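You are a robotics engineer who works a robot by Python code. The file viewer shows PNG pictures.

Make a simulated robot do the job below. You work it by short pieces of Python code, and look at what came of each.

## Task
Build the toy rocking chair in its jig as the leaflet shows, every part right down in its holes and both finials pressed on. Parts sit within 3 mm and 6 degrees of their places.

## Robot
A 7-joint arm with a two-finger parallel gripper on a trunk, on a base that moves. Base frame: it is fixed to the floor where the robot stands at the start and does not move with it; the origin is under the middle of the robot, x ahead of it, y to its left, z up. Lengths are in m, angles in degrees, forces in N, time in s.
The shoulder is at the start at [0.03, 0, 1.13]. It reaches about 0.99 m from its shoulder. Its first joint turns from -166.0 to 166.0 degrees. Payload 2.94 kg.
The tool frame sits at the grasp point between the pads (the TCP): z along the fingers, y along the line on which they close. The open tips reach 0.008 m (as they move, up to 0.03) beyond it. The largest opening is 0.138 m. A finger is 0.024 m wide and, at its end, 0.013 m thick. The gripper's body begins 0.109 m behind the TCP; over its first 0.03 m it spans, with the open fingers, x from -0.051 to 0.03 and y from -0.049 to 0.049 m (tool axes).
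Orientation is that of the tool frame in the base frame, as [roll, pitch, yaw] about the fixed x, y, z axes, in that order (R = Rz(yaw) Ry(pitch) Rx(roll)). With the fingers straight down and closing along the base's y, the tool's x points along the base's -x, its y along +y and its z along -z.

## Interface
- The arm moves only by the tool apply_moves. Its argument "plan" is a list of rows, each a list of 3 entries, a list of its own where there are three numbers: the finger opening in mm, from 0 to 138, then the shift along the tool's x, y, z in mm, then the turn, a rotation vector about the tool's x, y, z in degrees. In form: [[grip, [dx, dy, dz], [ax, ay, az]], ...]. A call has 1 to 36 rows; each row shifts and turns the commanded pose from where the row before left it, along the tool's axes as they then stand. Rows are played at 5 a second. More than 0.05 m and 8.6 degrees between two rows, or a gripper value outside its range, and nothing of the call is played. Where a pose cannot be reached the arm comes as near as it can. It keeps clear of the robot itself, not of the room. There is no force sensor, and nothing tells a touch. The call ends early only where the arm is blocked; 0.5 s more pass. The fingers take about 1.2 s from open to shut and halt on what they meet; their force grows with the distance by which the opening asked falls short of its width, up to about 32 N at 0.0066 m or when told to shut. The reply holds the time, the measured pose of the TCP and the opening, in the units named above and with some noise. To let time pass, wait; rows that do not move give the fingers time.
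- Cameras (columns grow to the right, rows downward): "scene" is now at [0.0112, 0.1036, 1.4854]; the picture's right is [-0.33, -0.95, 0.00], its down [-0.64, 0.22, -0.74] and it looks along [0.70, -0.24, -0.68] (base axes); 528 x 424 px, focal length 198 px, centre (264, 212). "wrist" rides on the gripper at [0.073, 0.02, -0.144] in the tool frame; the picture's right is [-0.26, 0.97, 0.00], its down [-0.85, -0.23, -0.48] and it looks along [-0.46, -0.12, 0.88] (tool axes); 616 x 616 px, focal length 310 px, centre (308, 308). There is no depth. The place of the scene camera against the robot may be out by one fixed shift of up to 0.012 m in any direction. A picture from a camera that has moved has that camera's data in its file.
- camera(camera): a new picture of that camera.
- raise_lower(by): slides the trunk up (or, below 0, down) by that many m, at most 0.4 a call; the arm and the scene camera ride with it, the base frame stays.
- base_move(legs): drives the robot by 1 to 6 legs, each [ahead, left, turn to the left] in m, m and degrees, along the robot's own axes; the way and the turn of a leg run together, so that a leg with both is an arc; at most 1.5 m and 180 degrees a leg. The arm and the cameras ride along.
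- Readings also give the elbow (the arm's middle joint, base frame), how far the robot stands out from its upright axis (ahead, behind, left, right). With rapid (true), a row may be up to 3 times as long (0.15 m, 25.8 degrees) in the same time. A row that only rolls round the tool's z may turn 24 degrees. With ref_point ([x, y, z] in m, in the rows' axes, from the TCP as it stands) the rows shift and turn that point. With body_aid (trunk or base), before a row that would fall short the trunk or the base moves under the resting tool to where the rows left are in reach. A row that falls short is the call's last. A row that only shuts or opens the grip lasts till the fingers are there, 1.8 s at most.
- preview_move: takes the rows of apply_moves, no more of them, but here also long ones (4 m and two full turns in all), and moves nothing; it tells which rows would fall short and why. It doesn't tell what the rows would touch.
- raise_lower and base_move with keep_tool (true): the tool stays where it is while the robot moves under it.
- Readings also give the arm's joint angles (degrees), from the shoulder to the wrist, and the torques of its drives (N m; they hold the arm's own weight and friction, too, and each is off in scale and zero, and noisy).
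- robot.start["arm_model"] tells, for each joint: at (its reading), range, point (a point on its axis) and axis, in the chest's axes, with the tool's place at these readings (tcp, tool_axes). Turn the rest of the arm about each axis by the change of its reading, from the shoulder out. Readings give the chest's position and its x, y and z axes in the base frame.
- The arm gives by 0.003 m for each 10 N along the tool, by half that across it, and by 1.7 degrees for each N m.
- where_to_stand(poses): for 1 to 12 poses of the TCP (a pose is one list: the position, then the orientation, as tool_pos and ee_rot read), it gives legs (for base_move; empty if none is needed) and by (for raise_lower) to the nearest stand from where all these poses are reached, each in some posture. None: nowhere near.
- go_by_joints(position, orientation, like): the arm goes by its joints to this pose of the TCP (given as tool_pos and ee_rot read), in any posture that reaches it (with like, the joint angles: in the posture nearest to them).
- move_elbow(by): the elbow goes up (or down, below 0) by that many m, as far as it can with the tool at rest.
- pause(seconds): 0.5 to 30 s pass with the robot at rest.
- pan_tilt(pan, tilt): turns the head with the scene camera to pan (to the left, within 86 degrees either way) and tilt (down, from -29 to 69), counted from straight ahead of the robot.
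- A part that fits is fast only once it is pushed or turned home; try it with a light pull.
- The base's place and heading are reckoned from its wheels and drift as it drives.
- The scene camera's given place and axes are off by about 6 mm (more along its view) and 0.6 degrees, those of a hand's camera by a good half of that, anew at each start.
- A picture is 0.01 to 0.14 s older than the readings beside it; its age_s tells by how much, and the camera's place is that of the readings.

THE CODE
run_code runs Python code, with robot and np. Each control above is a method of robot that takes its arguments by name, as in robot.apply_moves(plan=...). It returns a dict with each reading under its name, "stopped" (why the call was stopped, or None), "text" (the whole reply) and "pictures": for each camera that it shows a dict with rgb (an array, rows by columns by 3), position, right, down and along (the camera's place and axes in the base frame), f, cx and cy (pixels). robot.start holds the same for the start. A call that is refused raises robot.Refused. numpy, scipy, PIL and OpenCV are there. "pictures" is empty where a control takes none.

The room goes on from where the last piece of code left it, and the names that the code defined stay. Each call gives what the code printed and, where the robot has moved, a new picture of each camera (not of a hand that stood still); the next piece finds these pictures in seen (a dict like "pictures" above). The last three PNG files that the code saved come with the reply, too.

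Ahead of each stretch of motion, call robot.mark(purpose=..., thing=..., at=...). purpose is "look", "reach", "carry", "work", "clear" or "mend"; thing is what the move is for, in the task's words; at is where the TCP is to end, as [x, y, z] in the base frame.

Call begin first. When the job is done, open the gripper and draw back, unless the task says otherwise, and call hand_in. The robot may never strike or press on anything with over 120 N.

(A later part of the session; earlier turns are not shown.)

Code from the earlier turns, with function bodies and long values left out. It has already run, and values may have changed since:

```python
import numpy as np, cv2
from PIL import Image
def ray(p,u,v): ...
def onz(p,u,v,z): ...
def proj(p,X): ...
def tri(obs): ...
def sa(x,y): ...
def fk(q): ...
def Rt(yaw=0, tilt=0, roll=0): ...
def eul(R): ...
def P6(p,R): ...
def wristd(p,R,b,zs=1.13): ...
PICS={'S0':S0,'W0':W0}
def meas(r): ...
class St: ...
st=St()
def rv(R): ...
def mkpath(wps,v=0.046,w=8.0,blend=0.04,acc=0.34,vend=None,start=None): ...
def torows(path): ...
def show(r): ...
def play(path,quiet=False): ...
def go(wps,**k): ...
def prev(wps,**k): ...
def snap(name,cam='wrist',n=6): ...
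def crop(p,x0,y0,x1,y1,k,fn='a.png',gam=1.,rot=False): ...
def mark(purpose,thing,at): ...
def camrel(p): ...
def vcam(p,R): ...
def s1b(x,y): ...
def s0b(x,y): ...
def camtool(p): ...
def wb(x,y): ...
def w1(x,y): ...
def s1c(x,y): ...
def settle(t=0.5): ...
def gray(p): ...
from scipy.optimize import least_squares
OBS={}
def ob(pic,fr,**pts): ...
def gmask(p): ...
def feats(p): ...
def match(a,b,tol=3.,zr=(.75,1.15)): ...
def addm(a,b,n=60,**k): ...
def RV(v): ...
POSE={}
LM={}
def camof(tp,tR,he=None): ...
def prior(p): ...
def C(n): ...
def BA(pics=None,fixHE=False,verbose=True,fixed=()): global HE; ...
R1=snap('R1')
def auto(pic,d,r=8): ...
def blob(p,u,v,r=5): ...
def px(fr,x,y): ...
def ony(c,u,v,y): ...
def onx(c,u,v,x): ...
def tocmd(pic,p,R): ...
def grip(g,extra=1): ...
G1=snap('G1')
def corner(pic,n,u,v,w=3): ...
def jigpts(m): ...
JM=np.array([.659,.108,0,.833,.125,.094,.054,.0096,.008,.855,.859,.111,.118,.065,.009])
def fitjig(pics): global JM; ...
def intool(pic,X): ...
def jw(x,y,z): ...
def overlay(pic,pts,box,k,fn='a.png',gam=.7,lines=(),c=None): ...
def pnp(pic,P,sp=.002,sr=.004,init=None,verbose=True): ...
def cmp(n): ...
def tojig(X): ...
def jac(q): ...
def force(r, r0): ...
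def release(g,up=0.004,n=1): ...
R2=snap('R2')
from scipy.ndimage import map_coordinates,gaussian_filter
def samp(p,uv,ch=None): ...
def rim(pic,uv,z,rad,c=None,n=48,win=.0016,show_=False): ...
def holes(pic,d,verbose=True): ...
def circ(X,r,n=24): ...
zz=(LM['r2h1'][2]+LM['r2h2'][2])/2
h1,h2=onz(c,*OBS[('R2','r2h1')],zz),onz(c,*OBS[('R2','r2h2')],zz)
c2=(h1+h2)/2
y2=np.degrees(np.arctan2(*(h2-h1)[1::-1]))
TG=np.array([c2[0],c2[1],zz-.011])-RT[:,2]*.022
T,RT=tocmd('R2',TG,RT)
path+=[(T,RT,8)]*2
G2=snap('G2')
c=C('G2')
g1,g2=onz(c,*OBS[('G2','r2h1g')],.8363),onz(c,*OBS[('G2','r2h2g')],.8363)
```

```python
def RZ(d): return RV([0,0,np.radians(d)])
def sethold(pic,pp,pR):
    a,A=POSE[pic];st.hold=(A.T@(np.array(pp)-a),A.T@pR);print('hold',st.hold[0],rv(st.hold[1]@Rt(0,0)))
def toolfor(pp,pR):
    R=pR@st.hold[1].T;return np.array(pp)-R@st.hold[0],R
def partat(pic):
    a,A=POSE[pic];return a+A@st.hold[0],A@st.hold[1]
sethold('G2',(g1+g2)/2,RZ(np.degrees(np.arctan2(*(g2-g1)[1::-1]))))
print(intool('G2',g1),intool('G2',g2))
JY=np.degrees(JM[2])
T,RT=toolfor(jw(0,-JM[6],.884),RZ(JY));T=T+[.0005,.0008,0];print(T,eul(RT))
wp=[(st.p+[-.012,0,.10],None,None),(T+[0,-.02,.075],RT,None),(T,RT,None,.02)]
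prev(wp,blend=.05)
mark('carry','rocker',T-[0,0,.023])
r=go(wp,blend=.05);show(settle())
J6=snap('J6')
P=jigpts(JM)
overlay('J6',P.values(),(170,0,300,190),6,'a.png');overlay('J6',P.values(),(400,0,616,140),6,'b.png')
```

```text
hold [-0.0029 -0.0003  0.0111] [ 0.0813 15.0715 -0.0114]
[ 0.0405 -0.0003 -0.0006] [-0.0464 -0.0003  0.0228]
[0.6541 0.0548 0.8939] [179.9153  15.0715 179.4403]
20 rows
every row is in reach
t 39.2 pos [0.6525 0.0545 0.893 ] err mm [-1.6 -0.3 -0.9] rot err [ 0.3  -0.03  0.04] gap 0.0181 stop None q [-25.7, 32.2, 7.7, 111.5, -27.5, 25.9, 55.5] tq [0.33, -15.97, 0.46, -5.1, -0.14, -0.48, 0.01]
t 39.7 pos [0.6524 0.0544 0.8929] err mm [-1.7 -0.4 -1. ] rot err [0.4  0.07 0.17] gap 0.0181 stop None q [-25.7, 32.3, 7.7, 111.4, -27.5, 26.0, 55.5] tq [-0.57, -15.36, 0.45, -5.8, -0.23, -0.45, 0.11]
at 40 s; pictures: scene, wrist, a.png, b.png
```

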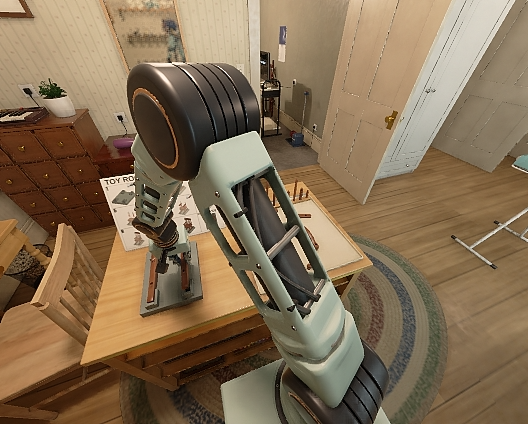

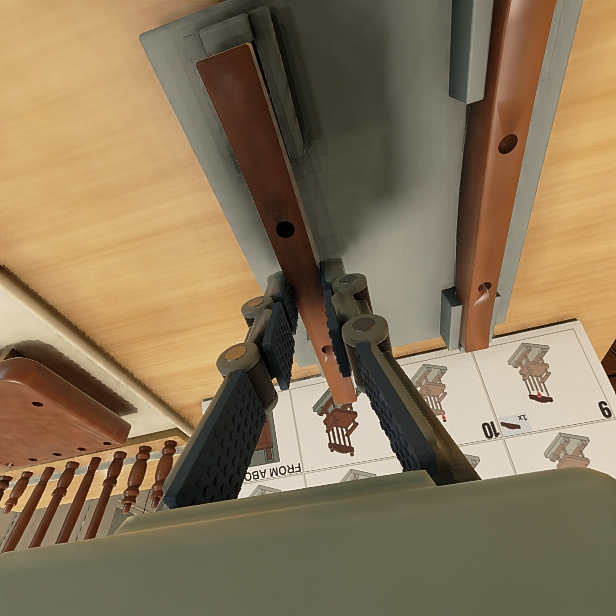

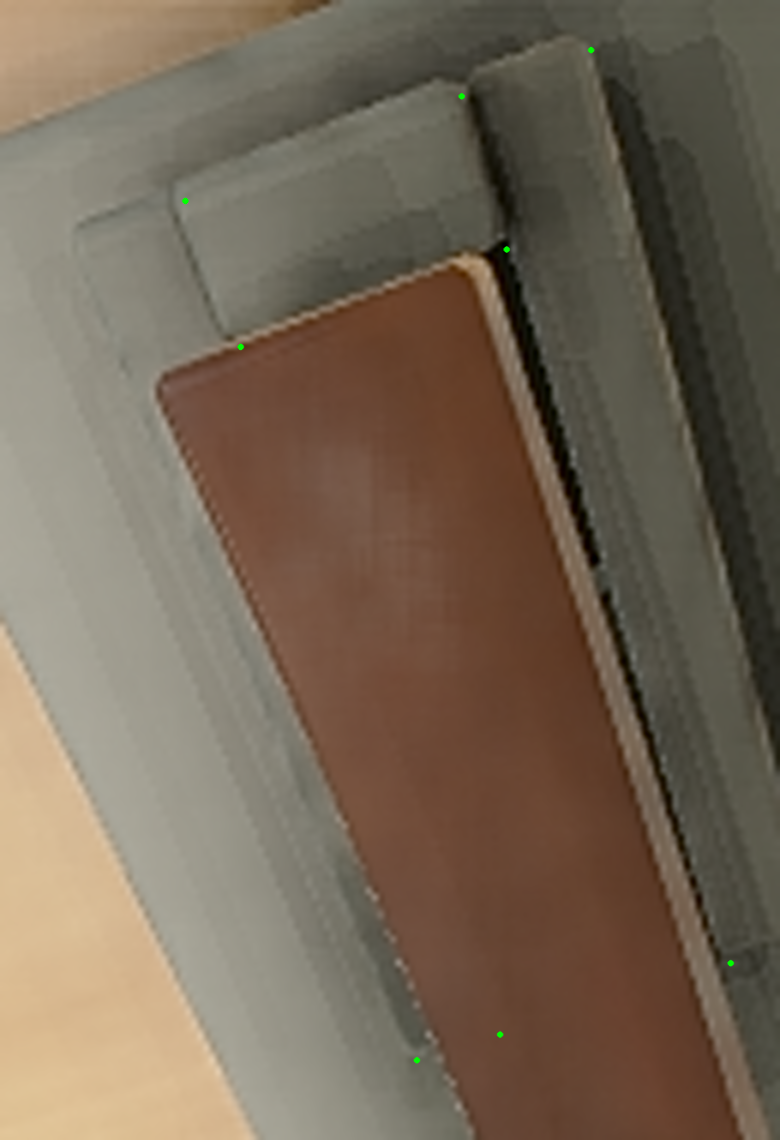

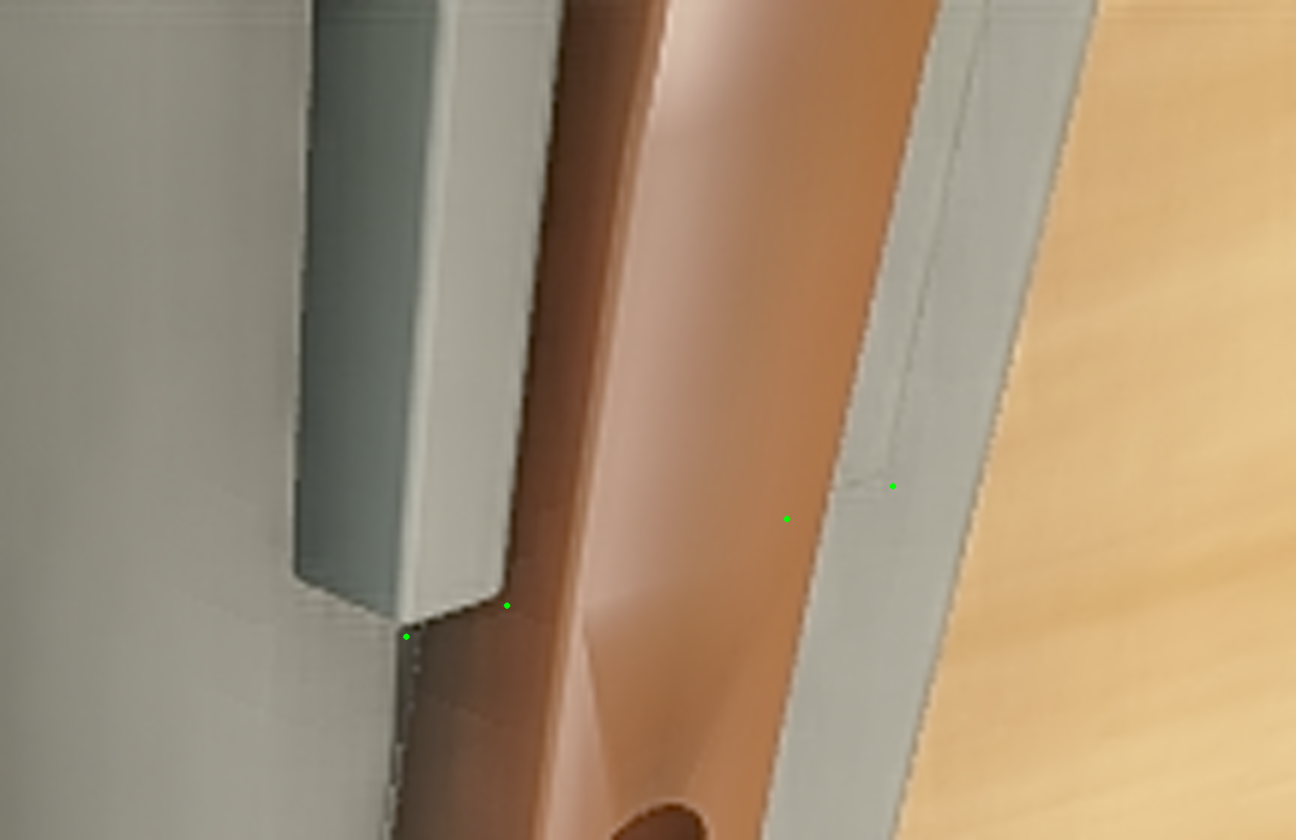

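```python
ob('J6',(170,0,6),bFR0=(171,186),bFR1=(452,76),wFR3f=(583,34),wFR0=(413,1050))
ob('J6',(400,0,6),wFL0=(400,628),wFL1=(502,595),wFL3=(888,474))
print(corner('J6','jFR',138.5,34.5),corner('J6','lfL',579,320))
holes('J6',dict(hFL=(508,143.5,.8612,.0041),hBL=(485,288,.8612,.0041),seatFL=(37.5,404,.852,.0041)))
P=jigpts(JM);P['lfL']=LM['lfL'];P['seatFL']=LM['seatFL']
pnp('J6',P,sp=.001,sr=.002);cmp('J6')
c=C('J6');print([tojig(onz(c,*OBS[('J6',n)],.8612))*1e3 for n in('hFL','hBL')])
pp,pR=partat('J6');print(tojig(pp)*1e3,rv(pR@RZ(-JY)))
print(rim('J6',(285.4,229.9),pp[2],.0041))
```

```text
[138.9162  36.0619] [577.6437 320.1163]
hFL [507.9 144.2] r 4.19 e 0.03 | hBL [484.7 287.2] r 4.16 e 0.07 | seatFL [ 37.9 404.4] r 3.73 e 0.09 | 
J6 pose [0.6532 0.0543 0.8936] -cmd [-0.91 -0.46 -0.37] [0.36 0.09 0.03] sd [0.1 0.1 0.1 0.9 1.3 0.7] rms 0.6 [('bFR0', [1.0, 0.1]), ('bFR1', [0.2, 0.9]), ('jFR', [-0.8, -1.1]), ('lfL', [1.6, -0.1])]
J6 est ([-0.9, -0.5, -0.4], [0.36, 0.09, 0.03]) tool ([-1.7, -0.4, -1.0], [0.4, 0.07, 0.17]) cam ([-1.7, -1.1, -0.5], [0.31, 0.05, -0.11]) fk ([-2.8, 0.6, -1.0], [0.24, 0.03, 0.07])
[array([-45.1875,  54.5051, 861.2   ]), array([ 44.4582,  54.6021, 861.2   ])]
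[ -0.4297 -54.3409 883.619 ] [0.3571 0.0897 0.0267]
(array([285.4646, 229.7934]), np.float64(0.004207869753432061), 0.05533575501031979)
at 40 s; pictures: none, as the robot has not moved
```

```python
r0=st.last
Rn=RV([np.radians(-.25),0,0])@st.R;p0=st.p+[.0003,-.0004,0]
r=go([(p0+[0,0,-.004],Rn,None),(p0+[0,0,-.018],Rn,None)],v=.007,blend=.001);f=force(r,r0);print(f)
if f[2]<5:
    r0=r;r=go([(st.p+[0,0,-.009],None,None)],v=.005);print(force(r,r0))
J7=snap('J7');crop(J7,170,0,330,190,5,'a.png',.6)
```

```text
t 41.0 pos [0.6529 0.0549 0.8842] err mm [-1.5  0.5  8.3] rot err [ 0.65 -0.23  0.27] gap 0.0181 stop None q [-26.4, 33.6, 6.7, 111.3, -28.1, 24.6, 56.3] tq [-0.36, -6.49, 0.09, -1.15, -0.05, -0.23, 0.08]
[-1.9 -0.5 18.2]
at 41 s; pictures: scene, wrist, a.png
```

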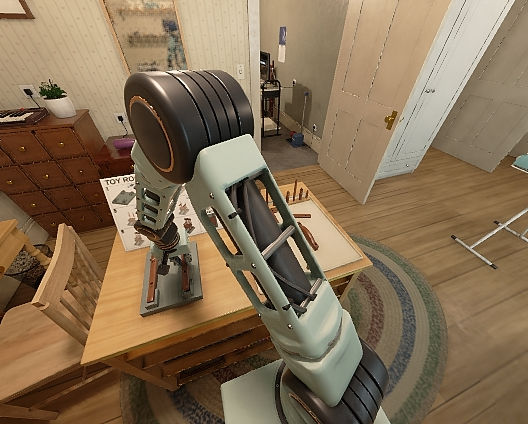

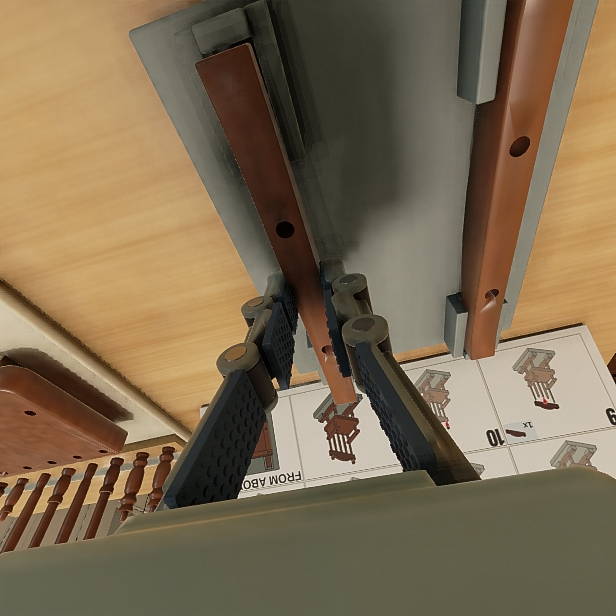

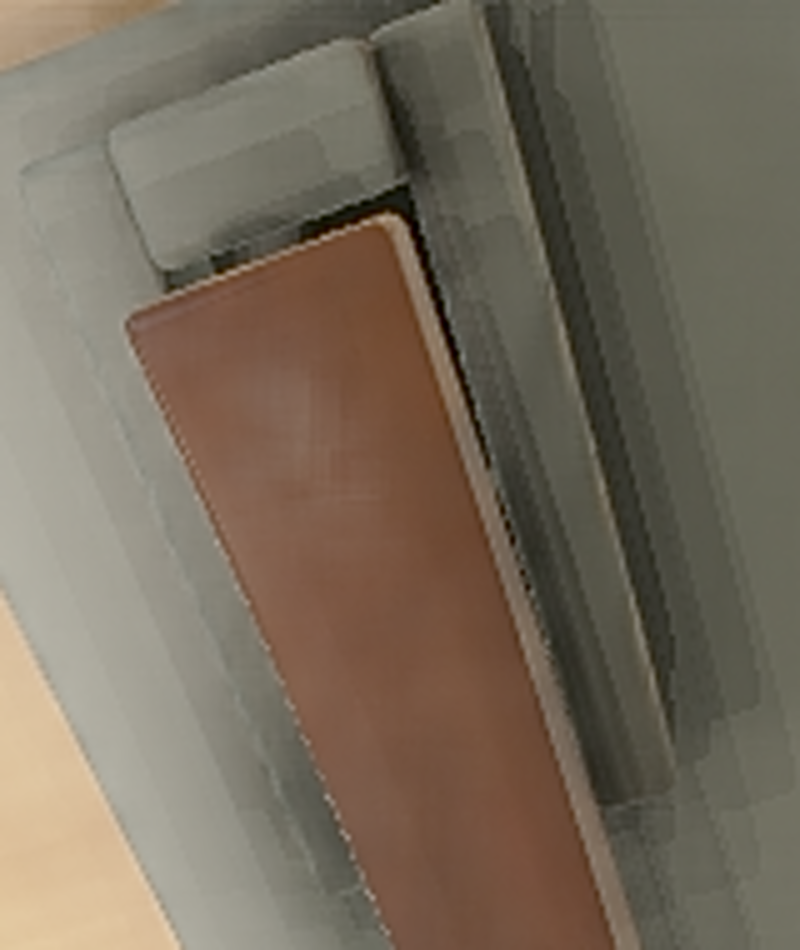

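```python
ob('J7',(170,0,5),bFR0=(105,128),bFR1=(362,33),bFR2=(410,178),bFR3=(163,272),wFR3=(675,790),wFR2=(597,808))
holes('J7',dict(hFL=(519.5,146.5,.8612,.0041),hBL=(492,294,.8612,.0041),seatFL=(30,413,.852,.0041)))
P['hFL']=jw(-.0452,.0545,.8612);P['hBL']=jw(.0448,.0546,.8612);P.pop('lfL')
pnp('J7',P,sp=.001,sr=.002);cmp('J7')
pp,pR=partat('J7');print(tojig(pp)*1e3,rv(pR@RZ(-JY)))
print(rim('J7',(285.4,229.9),pp[2],.0041))
def rock_lines(pp,pR,z=0): return [[pp+pR@np.array([x,y,z]) for x in(-.11,.11)] for y in(-.009,.009)]
wl=[[jw(s*JM[13],-JM[6]+y,JM[9]),jw(s*JM[12],-JM[6]+y,JM[9])] for s in(-1,1) for y in(-JM[7]-JM[8],-JM[7],JM[7],JM[7]+JM[8])]
overlay('J7',P.values(),(170,0,330,190),6,'a.png',.6,lines=wl);overlay('J7',P.values(),(285,315,385,415),8,'b.png',.6,lines=wl);overlay('J7',P.values(),(430,270,530,370),8,'c.png',.7)
```

```text
hFL [519.8 146.9] r 4.19 e 0.04 | hBL [491.9 294.3] r 4.2 e 0.06 | seatFL [ 30.5 413.3] r 3.84 e 0.11 | 
J7 pose [0.6544 0.0541 0.8845] -cmd [-0.03 -0.25  8.51] [ 0.72 -0.26 -0.02] sd [0.1 0.1 0.1 0.9 1.7 0.7] rms 0.85 [('bFR0', [1.2, 0.9]), ('bFR1', [-0.7, 0.9]), ('bFR2', [-2.0, -0.3]), ('bFR3', [-0.1, -1.4]), ('wFR3', [0.9, -0.4]), ('wFR2', [1.2, 0.8])]
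J7 est ([-0.0, -0.2, 8.5], [0.72, -0.26, -0.02]) tool ([-1.5, 0.5, 8.3], [0.65, -0.23, 0.27]) cam ([-1.3, -0.3, 8.6], [0.75, -0.24, -0.17]) fk ([-1.1, 0.6, 6.9], [0.53, -0.13, -0.07])
[  0.815  -54.4988 874.5307] [ 0.4659 -0.2555 -0.0177]
(array([285.161, 230.065]), np.float64(0.004171690420943787), 0.046306845500415084)
at 41 s; pictures: a.png, b.png, c.png
```

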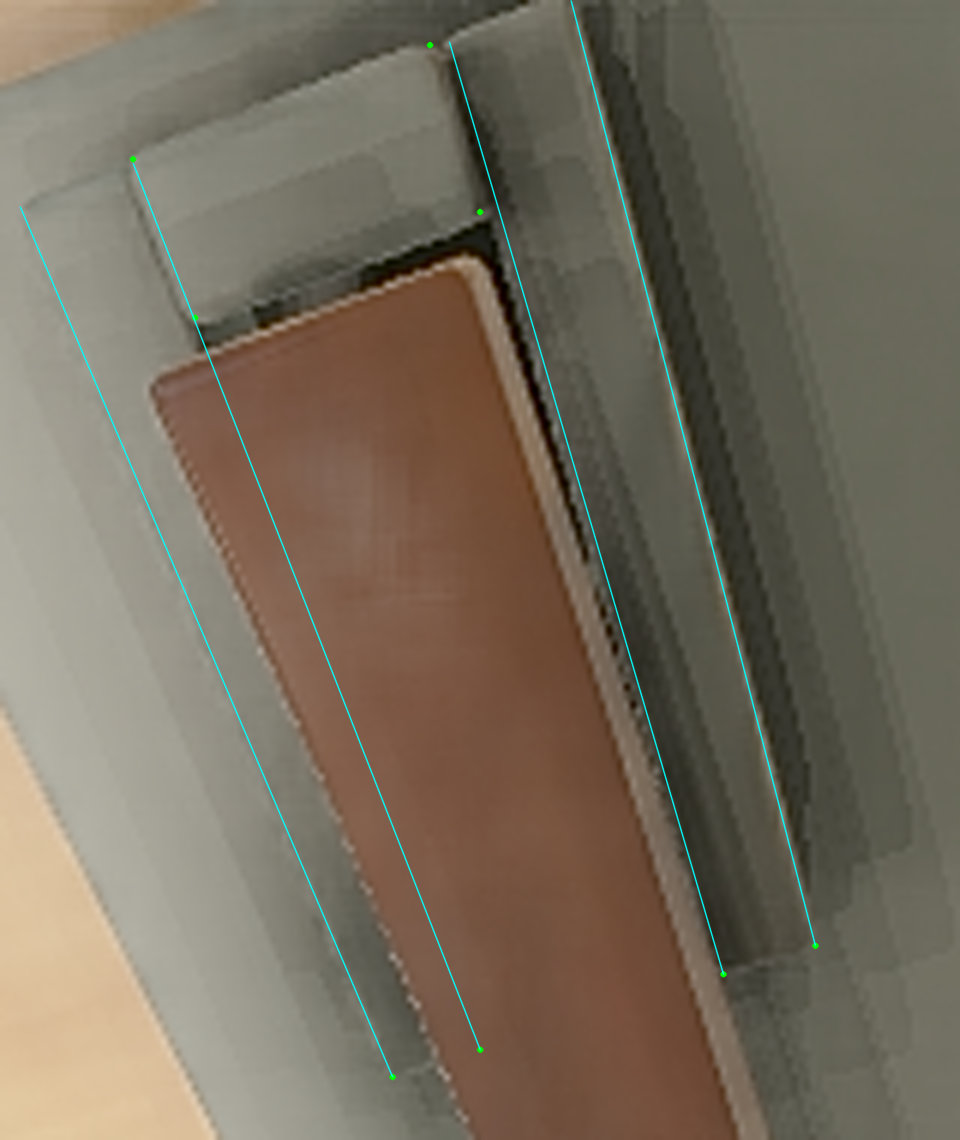

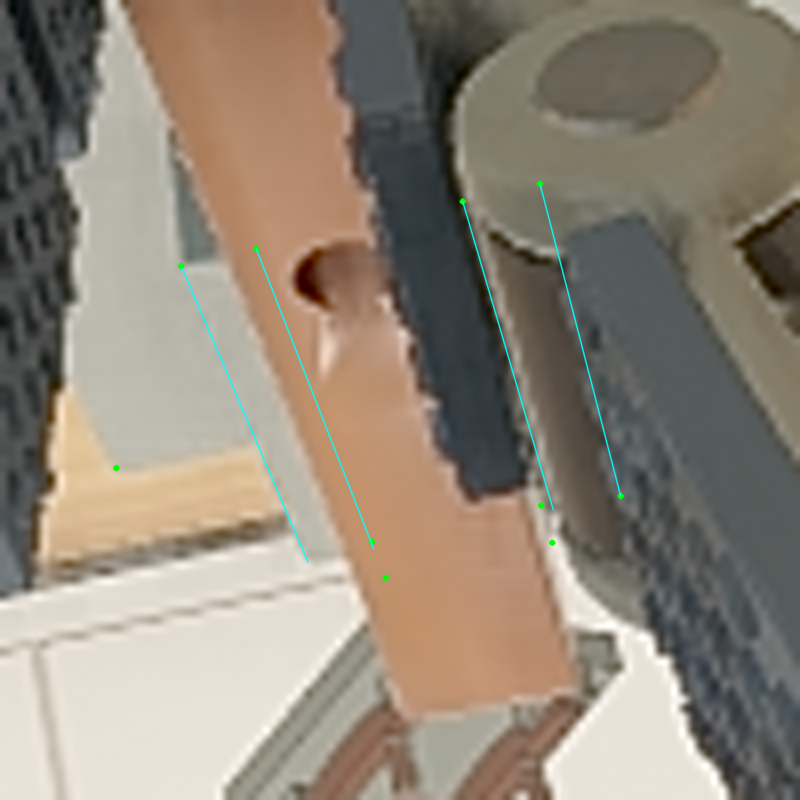

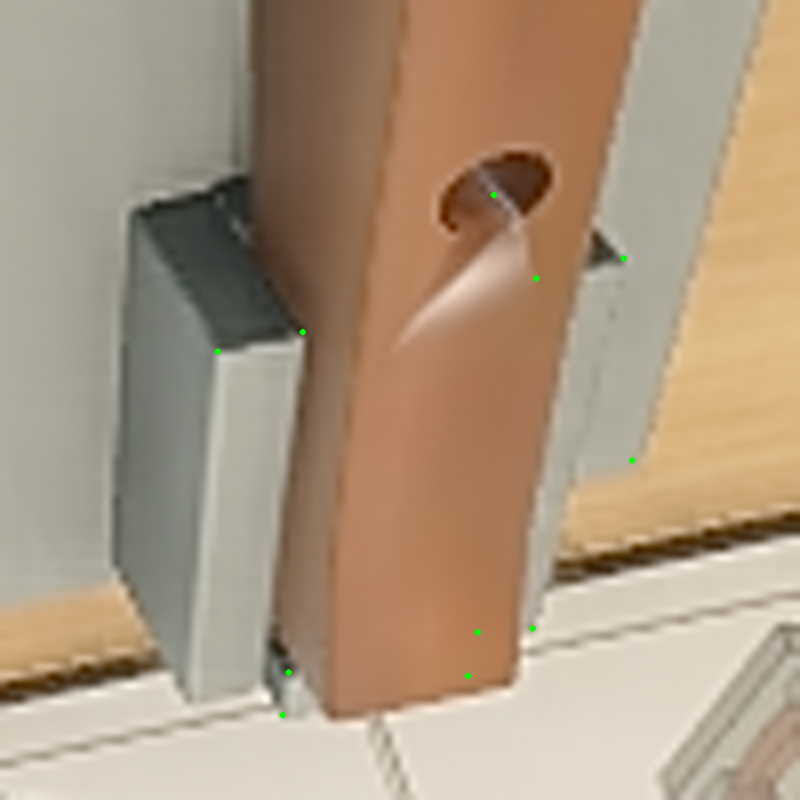

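```python
mark('mend','rocker',st.p+[0,-.001,-.005])
p0=st.p.copy()
path=mkpath([(p0+[0,0,.0075],None,None),(p0+[0,-.0011,.0075],None,None),(p0+[0,-.0011,.003],None,None)],v=.005,blend=.0005)
r=play(path);f=force(r,r0);print(f)
if f[2]<5:
    mark('carry','rocker',st.p+[0,0,-.008])
    r=go([(st.p+[0,.0002,-.012],None,None)],v=.005);print(force(r,r0))
J8=snap('J8');crop(J8,170,0,330,190,5,'a.png',.6)
```

```text
t 42.2 pos [0.6531 0.055  0.8842] err mm [-1.3  1.7  5.3] rot err [ 0.36 -0.33  0.09] gap 0.0181 stop None q [-26.8, 33.6, 6.4, 111.2, -28.3, 24.8, 56.4] tq [0.91, -10.8, -0.68, -3.48, -0.24, -0.1, 0.01]
[-2.1  1.5  9.4]
at 42 s; pictures: scene, wrist, a.png
```

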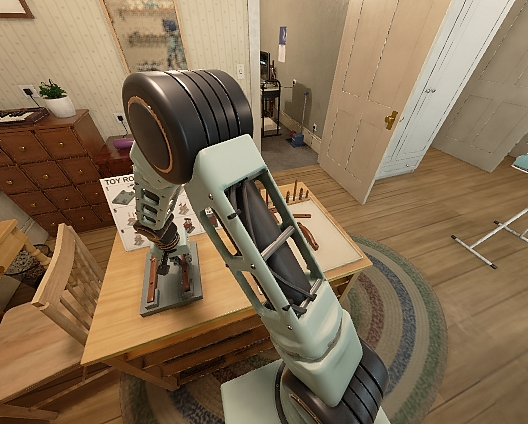

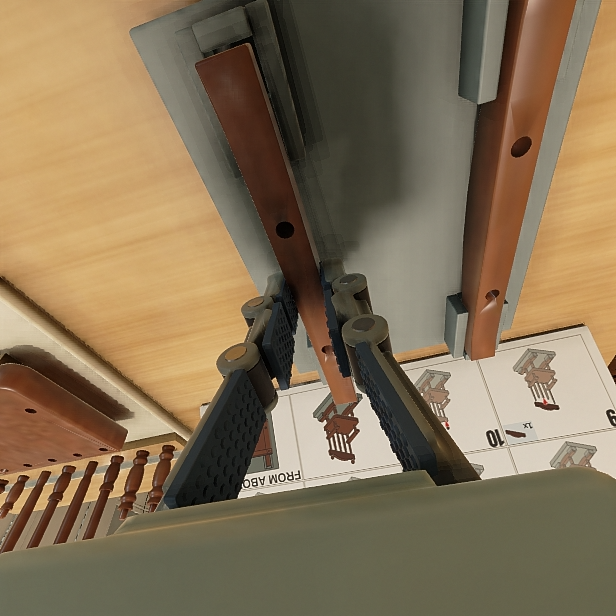

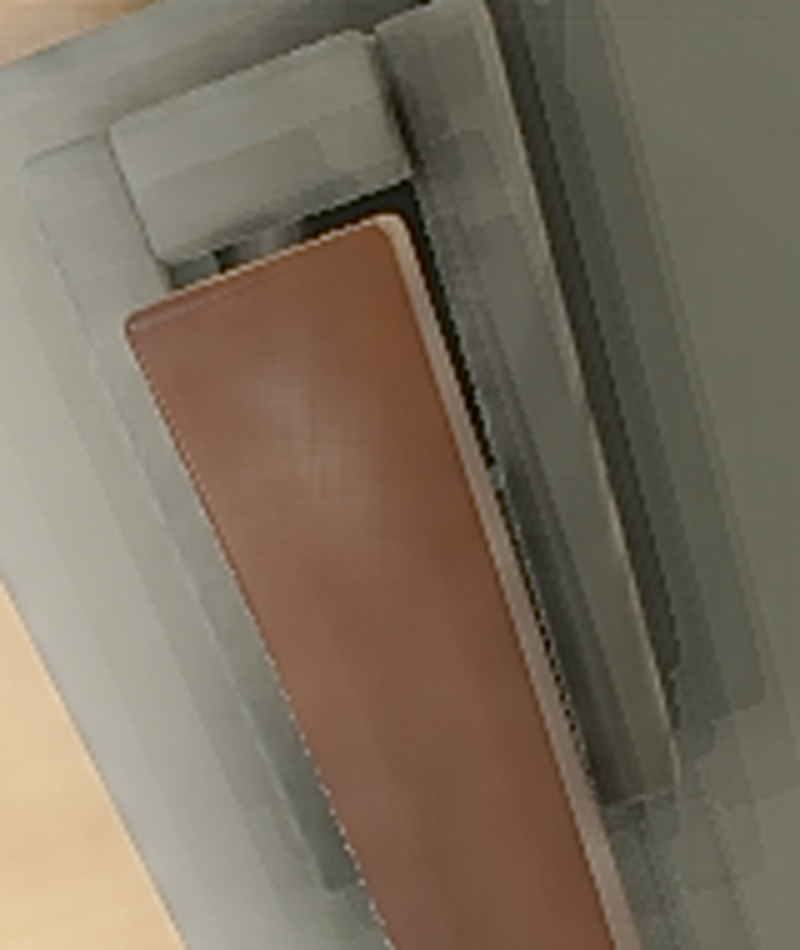

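```python
p0=st.p.copy()
path=mkpath([(p0+[0,0,.003],None,None),(p0+[-.0005,-.0015,.003],None,None)],v=.003,blend=.0005)
r=play(path);f=force(r,r0);print(f)
J8b=snap('J8b');crop(J8b,170,0,330,190,5,'a.png',.6)
for n in('J8','J8b'):
    holes(n,dict(hFL=(520.5,146.5,.8612,.0041),hBL=(492,294,.8612,.0041),seatFL=(30,412,.852,.0041)))
```

```text
t 43.2 pos [0.653  0.0534 0.8822] err mm [-0.9  1.6  0.3] rot err [ 0.07 -0.13  0.01] gap 0.0181 stop None q [-26.9, 33.6, 6.3, 111.4, -28.3, 24.8, 56.5] tq [1.51, -15.39, -0.8, -4.06, -0.37, 0.58, -0.06]
[ 1.7  4.2 -1.5]
hFL [521.1 147.1] r 4.17 e 0.04 | hBL [492.2 295. ] r 4.13 e 0.09 | seatFL [ 30.7 411.1] r 3.76 e 0.09 | 
hFL [523.7 146.1] r 4.41 e 0.05 | hBL [493.5 291.8] r 4.4 e 0.07 | seatFL [ 32.6 412.4] r 3.9 e 0.13 |
at 43 s; pictures: scene, wrist, a.png
```

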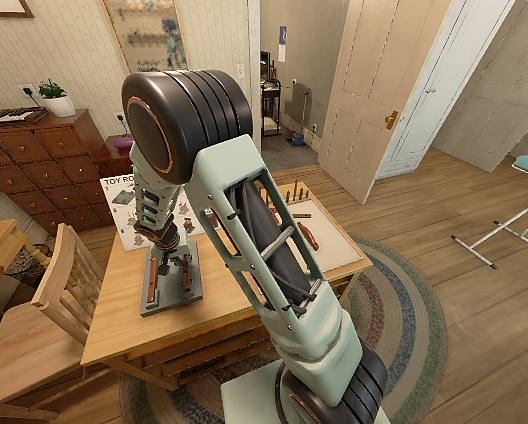

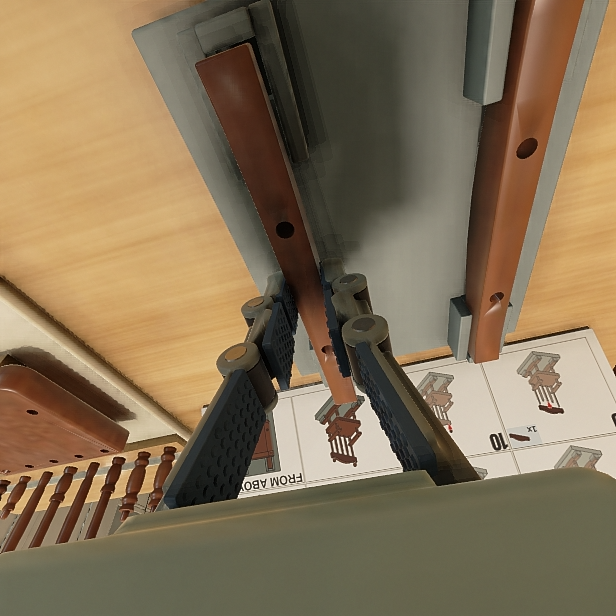

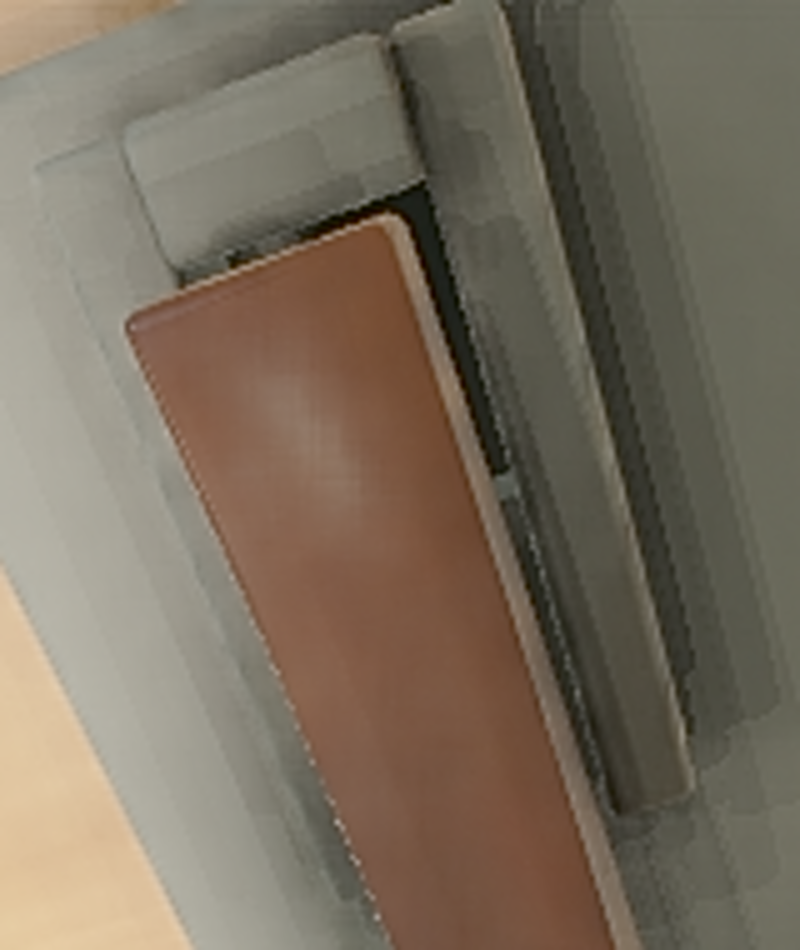

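```python
holes('J8b',dict(hFL=(527,148.3,.8612,.0041),hBL=(497,297,.8612,.0041),seatFL=(32.6,412.4,.852,.0041)))
ob('J8b',(170,0,5),bFR0=(121,130),bFR1=(378,31),wFR3=(696,795))
pnp('J8b',P,sp=.001,sr=.002);pp,pR=partat('J8b');e=tojig(pp);print(e*1e3,rv(pR@RZ(-JY)))
dx=float(np.clip(-.0003-e[0],-.0008,.0008));print(dx)
mark('carry','rocker',st.p+[0,0,-.011])
p0=st.p+[dx,.0012,0]
r=go([(p0+[0,0,-.002],None,None),(p0+[0,0,-.0155],None,None)],v=.006,blend=.001);print(force(r,r0))
J9=snap('J9');crop(J9,170,0,330,190,4,'a.png',.6)
```

```text
hFL [527.  148.6] r 4.21 e 0.03 | hBL [496.8 297.5] r 4.17 e 0.07 | seatFL [ 32.6 412.4] r 3.89 e 0.12 | 
J8b pose [0.6542 0.0531 0.8823] -cmd [0.34 1.32 0.31] [ 0.08 -0.15 -0.05] sd [0.1 0.1 0.2 0.9 2.  0.6] rms 0.31 [('bFR1', [-0.7, 0.4])]
[  0.6764 -55.6495 872.329 ] [-0.166  -0.1458 -0.052 ]
-0.0008
t 44.4 pos [0.6522 0.0539 0.871 ] err mm [-0.9  0.9  4.6] rot err [ 0.07 -0.13  0.11] gap 0.0181 stop None q [-27.7, 35.0, 5.4, 111.3, -28.9, 23.5, 57.3] tq [0.7, -9.4, -1.2, -2.56, -0.24, -0.15, 0.04]
[-2.5  1.6 12.5]
at 44 s; pictures: scene, wrist, a.png
```

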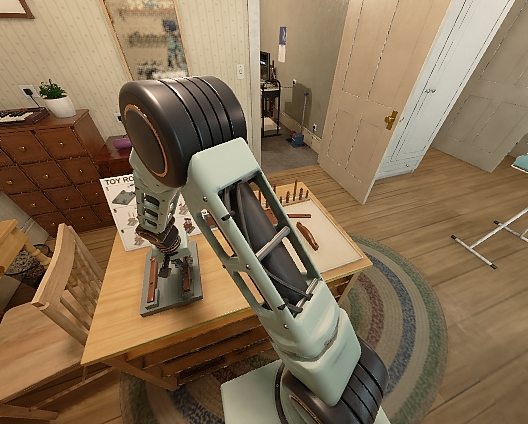

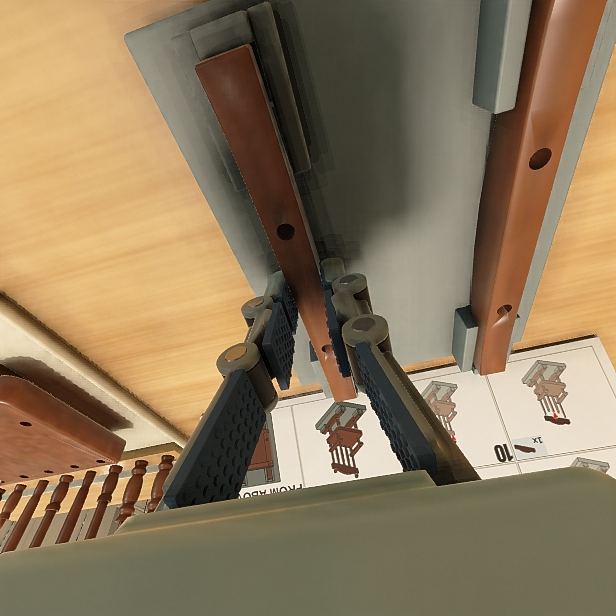

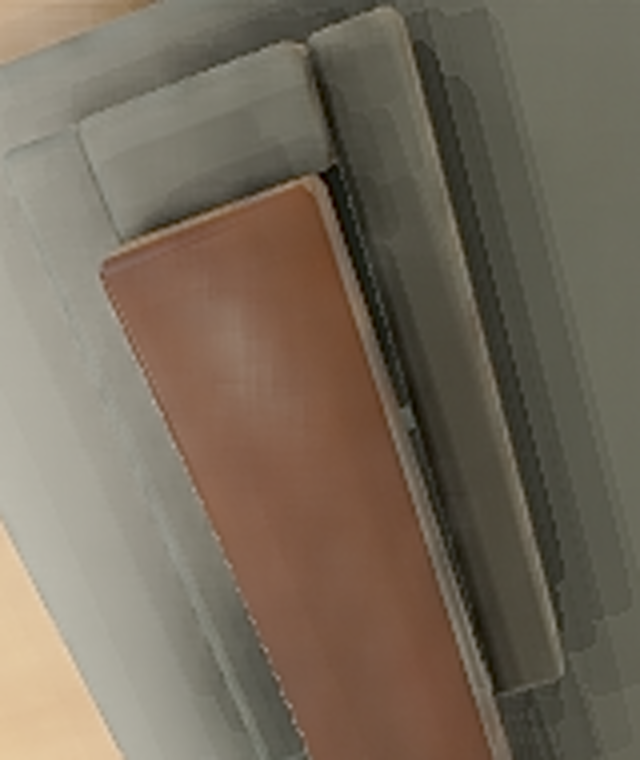

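```python
holes('J9',dict(hFL=(540,158.5,.8612,.0041),hBL=(504,310,.8612,.0041),seatFL=(25,423,.852,.0041),hFR=(286,231.5,.862,.0041)))
ob('J9',(170,0,4),bFR0=(76,123),bFR1=(297,37),wFR3=(566,675))
pnp('J9',P,sp=.001,sr=.002);cmp('J9')
a=[]
for n in('J8b','J9'):
    crop(PICS[n],305,330,375,415,8,'t.png',.8);a.append(np.array(Image.open('t.png')))
Image.fromarray(np.hstack(a)).save('a.png');a=[]
for n in('J8b','J9'):
    crop(PICS[n],180,20,270,100,7,'t.png',.6);a.append(np.array(Image.open('t.png')))
Image.fromarray(np.hstack(a)).save('b.png')
import os;os.remove('t.png')
```

```text
hFL [540.1 159. ] r 4.18 e 0.05 | hBL [504.4 309.9] r 4.16 e 0.08 | seatFL [ 25.5 423.9] r 3.75 e 0.11 | hFR [285.8 232.2] r 4.17 e 0.07 | 
J9 pose [0.6532 0.0532 0.8723] -cmd [0.14 0.23 5.82] [ 0.12 -0.17  0.07] sd [0.1 0.1 0.2 0.8 1.7 0.6] rms 0.44 [('bFR0', [1.0, -0.4])]
J9 est ([0.1, 0.2, 5.8], [0.12, -0.17, 0.07]) tool ([-0.9, 0.9, 4.6], [0.07, -0.13, 0.11]) cam ([-0.1, 0.5, 6.3], [0.14, -0.22, -0.05]) fk ([-0.8, 1.7, 4.7], [0.03, -0.09, 0.09])
at 44 s; pictures: a.png, b.png
```

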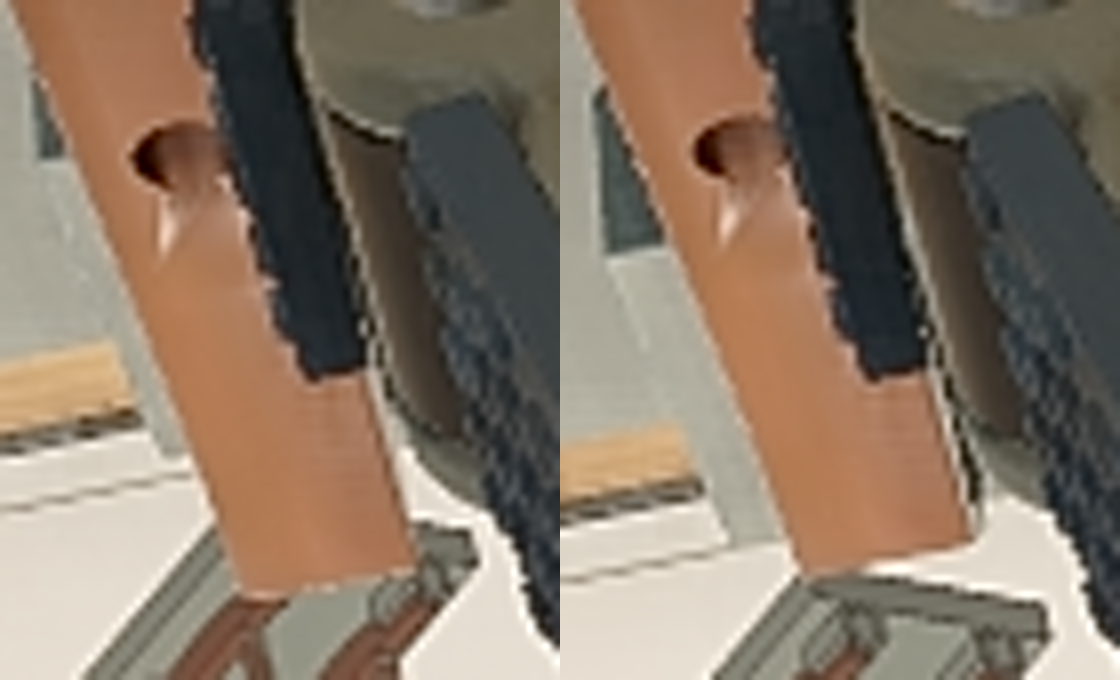

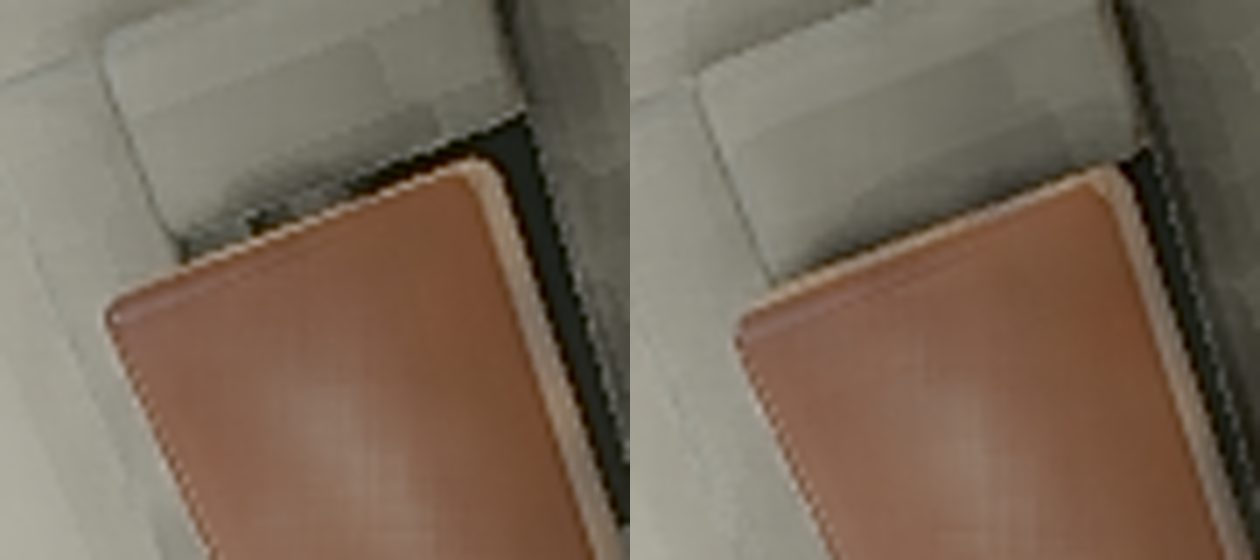

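```python
def fitrock(pic,obs,model,pp,pR):
    c=C(pic)
    def res(d): return np.r_[(proj(c,(pp+d[:3])+model@(RV(d[3:])@pR).T)-obs).ravel()/.3,d[:3]/.005,d[3]/.005,d[4]/.1,d[5]/.02]
    so=least_squares(res,np.zeros(6),x_scale=1e-3);d=so.x;return pp+d[:3],RV(d[3:])@pR,so.fun
pp,pR=partat('J8b');c=C('J8b')
o8=np.array([(285.2,230),px((305,330,8),133,160),px((305,330,8),243,598),px((305,330,8),414,568),px((180,20,7),104,322),px((180,20,7),462,172)])
o9=np.array([(285.8,232.2),px((305,330,8),693-560,153),px((305,330,8),802-560,575),px((305,330,8),972-560,543),px((180,20,7),734-630,345),px((180,20,7),1093-630,190)])
model=np.array([(onz(c,*q,pp[2]+z)-pp)@pR for q,z in zip(o8,(0,0,.003,.003,.003,.003))]);print(model*1e3)
pp,pR=partat('J9');p9,R9,f=fitrock('J9',o9,model,pp,pR);print(tojig(p9)*1e3,rv(R9@RZ(-JY)),np.round(f,1))
print([tojig(p9+R9@np.array([x,0,0]))*1e3 for x in(-.11,.11)])
```

```text
[[ -45.0641   -0.083     0.1157]
 [  44.0809   -4.0362   -0.125 ]
 [ 109.9324   -8.734     2.6921]
 [ 110.4726    8.2863    2.7397]
 [-109.1936   -9.1633    3.2546]
 [-109.7893    8.2459    3.3061]]
[  0.1626 -55.3885 862.264 ] [-0.1771  1.2531  0.0767] [ 0.1 -0.6  0.7 -0.4 -0.  -0.1 -0.3  0.6 -1.3 -0.5  1.   0.9  0.1  0.  -0.  -0.2  0.2  0. ]
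[array([-109.8111,  -55.5317,  864.6666]), array([110.1363, -55.2453, 859.8615])]
at 44 s; pictures: none, as the robot has not moved
```

```python
mark('mend','rocker',st.p+[.001,0,.004])
p0=st.p.copy()
path=mkpath([(p0+[.0003,.0002,.003],None,None),(p0+[.0015,.0003,.003],None,None),(p0+[.0010,.0003,-.002],None,None)],v=.004,blend=.0005)
r=play(path);print(force(r,r0))
Ja=snap('Ja');a=[]
for n in('J8b','Ja'):
    crop(PICS[n],305,330,375,415,8,'a.png',.8);a.append(np.array(Image.open('a.png')))
Image.fromarray(np.hstack(a)).save('a.png');a=[]
for n in('J8b','Ja'):
    crop(PICS[n],180,20,270,100,7,'b.png',.6);a.append(np.array(Image.open('b.png')))
Image.fromarray(np.hstack(a)).save('b.png')
holes('Ja',dict(hFL=(541,158.5,.8612,.0041),hBL=(505,310,.8612,.0041),seatFL=(25,423,.852,.0041),hFR=(286,231,.862,.0041)))
pnp('Ja',P,sp=.001,sr=.002)
```

```text
t 45.5 pos [0.6527 0.0531 0.8704] err mm [-1.4 -0.2  6. ] rot err [-0.03 -0.43  0.09] gap 0.0181 stop None q [-28.3, 35.2, 4.7, 111.4, -29.3, 22.9, 57.9] tq [0.07, -11.31, -0.75, -3.18, -0.23, -0.49, 0.11]
[-1.7  0.8  8.9]
hFL [544.3 158.1] r 4.21 e 0.04 | hBL [506.4 310.4] r 4.2 e 0.05 | seatFL [ 26.7 423.5] r 4.02 e 0.15 | hFR [285.6 230.5] r 4.14 e 0.08 | 
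Ja pose [0.6536 0.0527 0.8712] -cmd [-0.53 -0.53  6.8 ] [-0.08 -0.45 -0.07] sd [0.2 0.3 0.3 1.6 1.9 1.3] rms 0.13 []
at 46 s; pictures: scene, wrist, a.png, b.png
```

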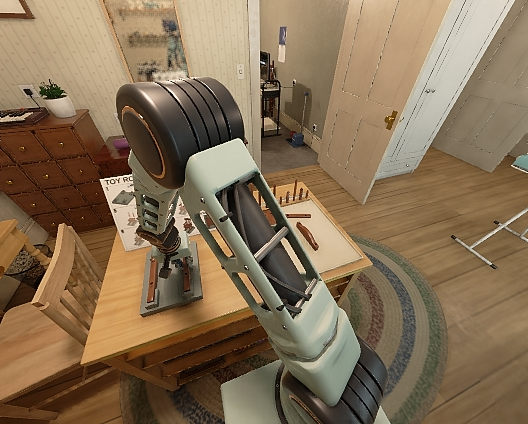

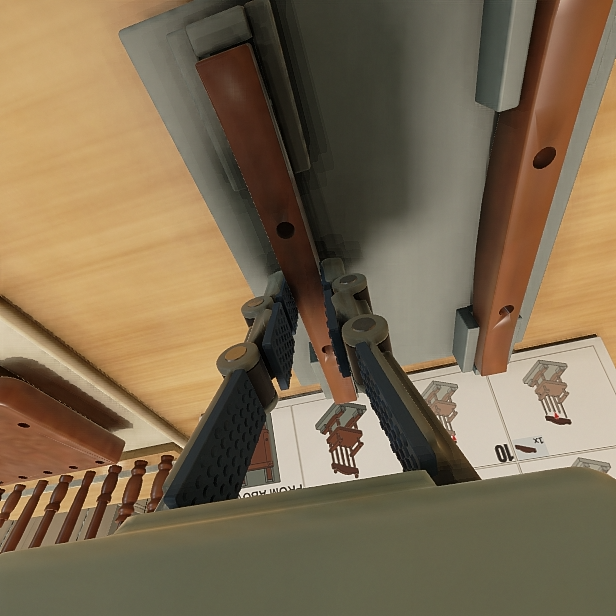

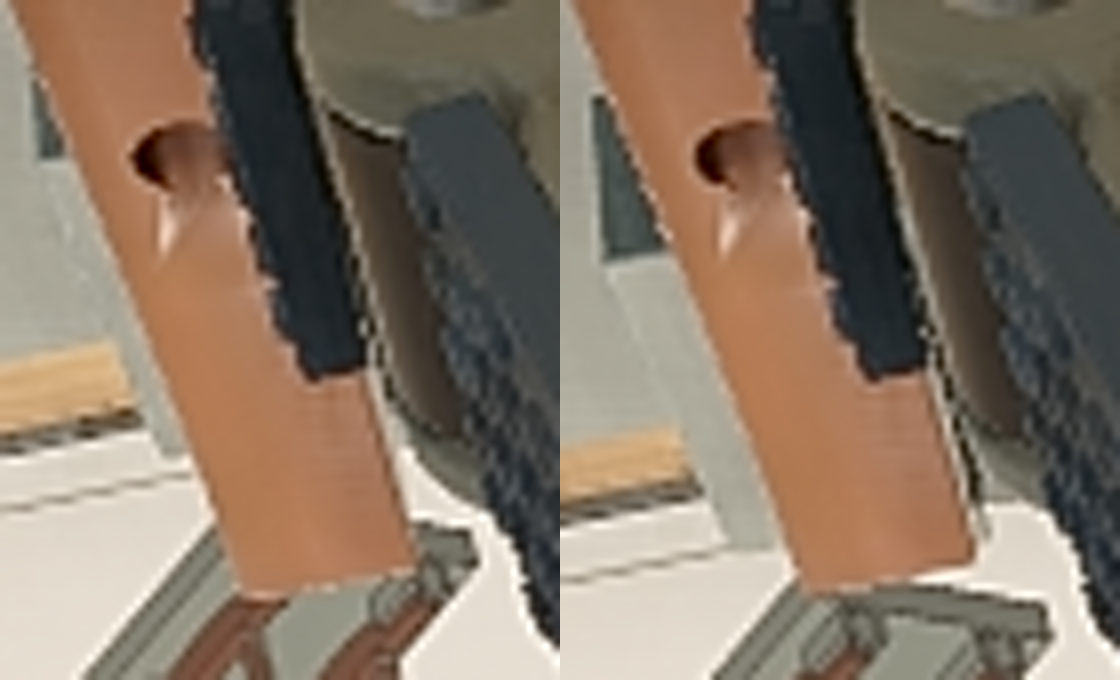

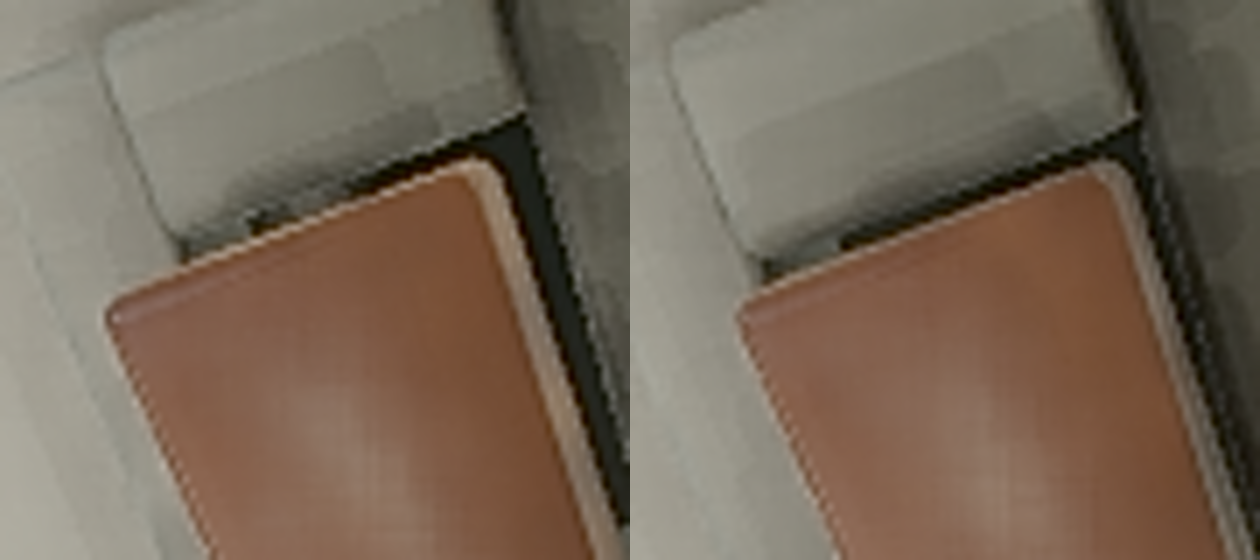

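```python
crop(G1,200,245,410,400,7,'a.png',.8)
crop(R1,0,290,130,470,6,'b.png',.8,rot=True)
crop(PICS['J6'],0,420,200,560,6,'c.png',.8,rot=True)
```

```text
at 46 s; pictures: a.png, b.png, c.png
```

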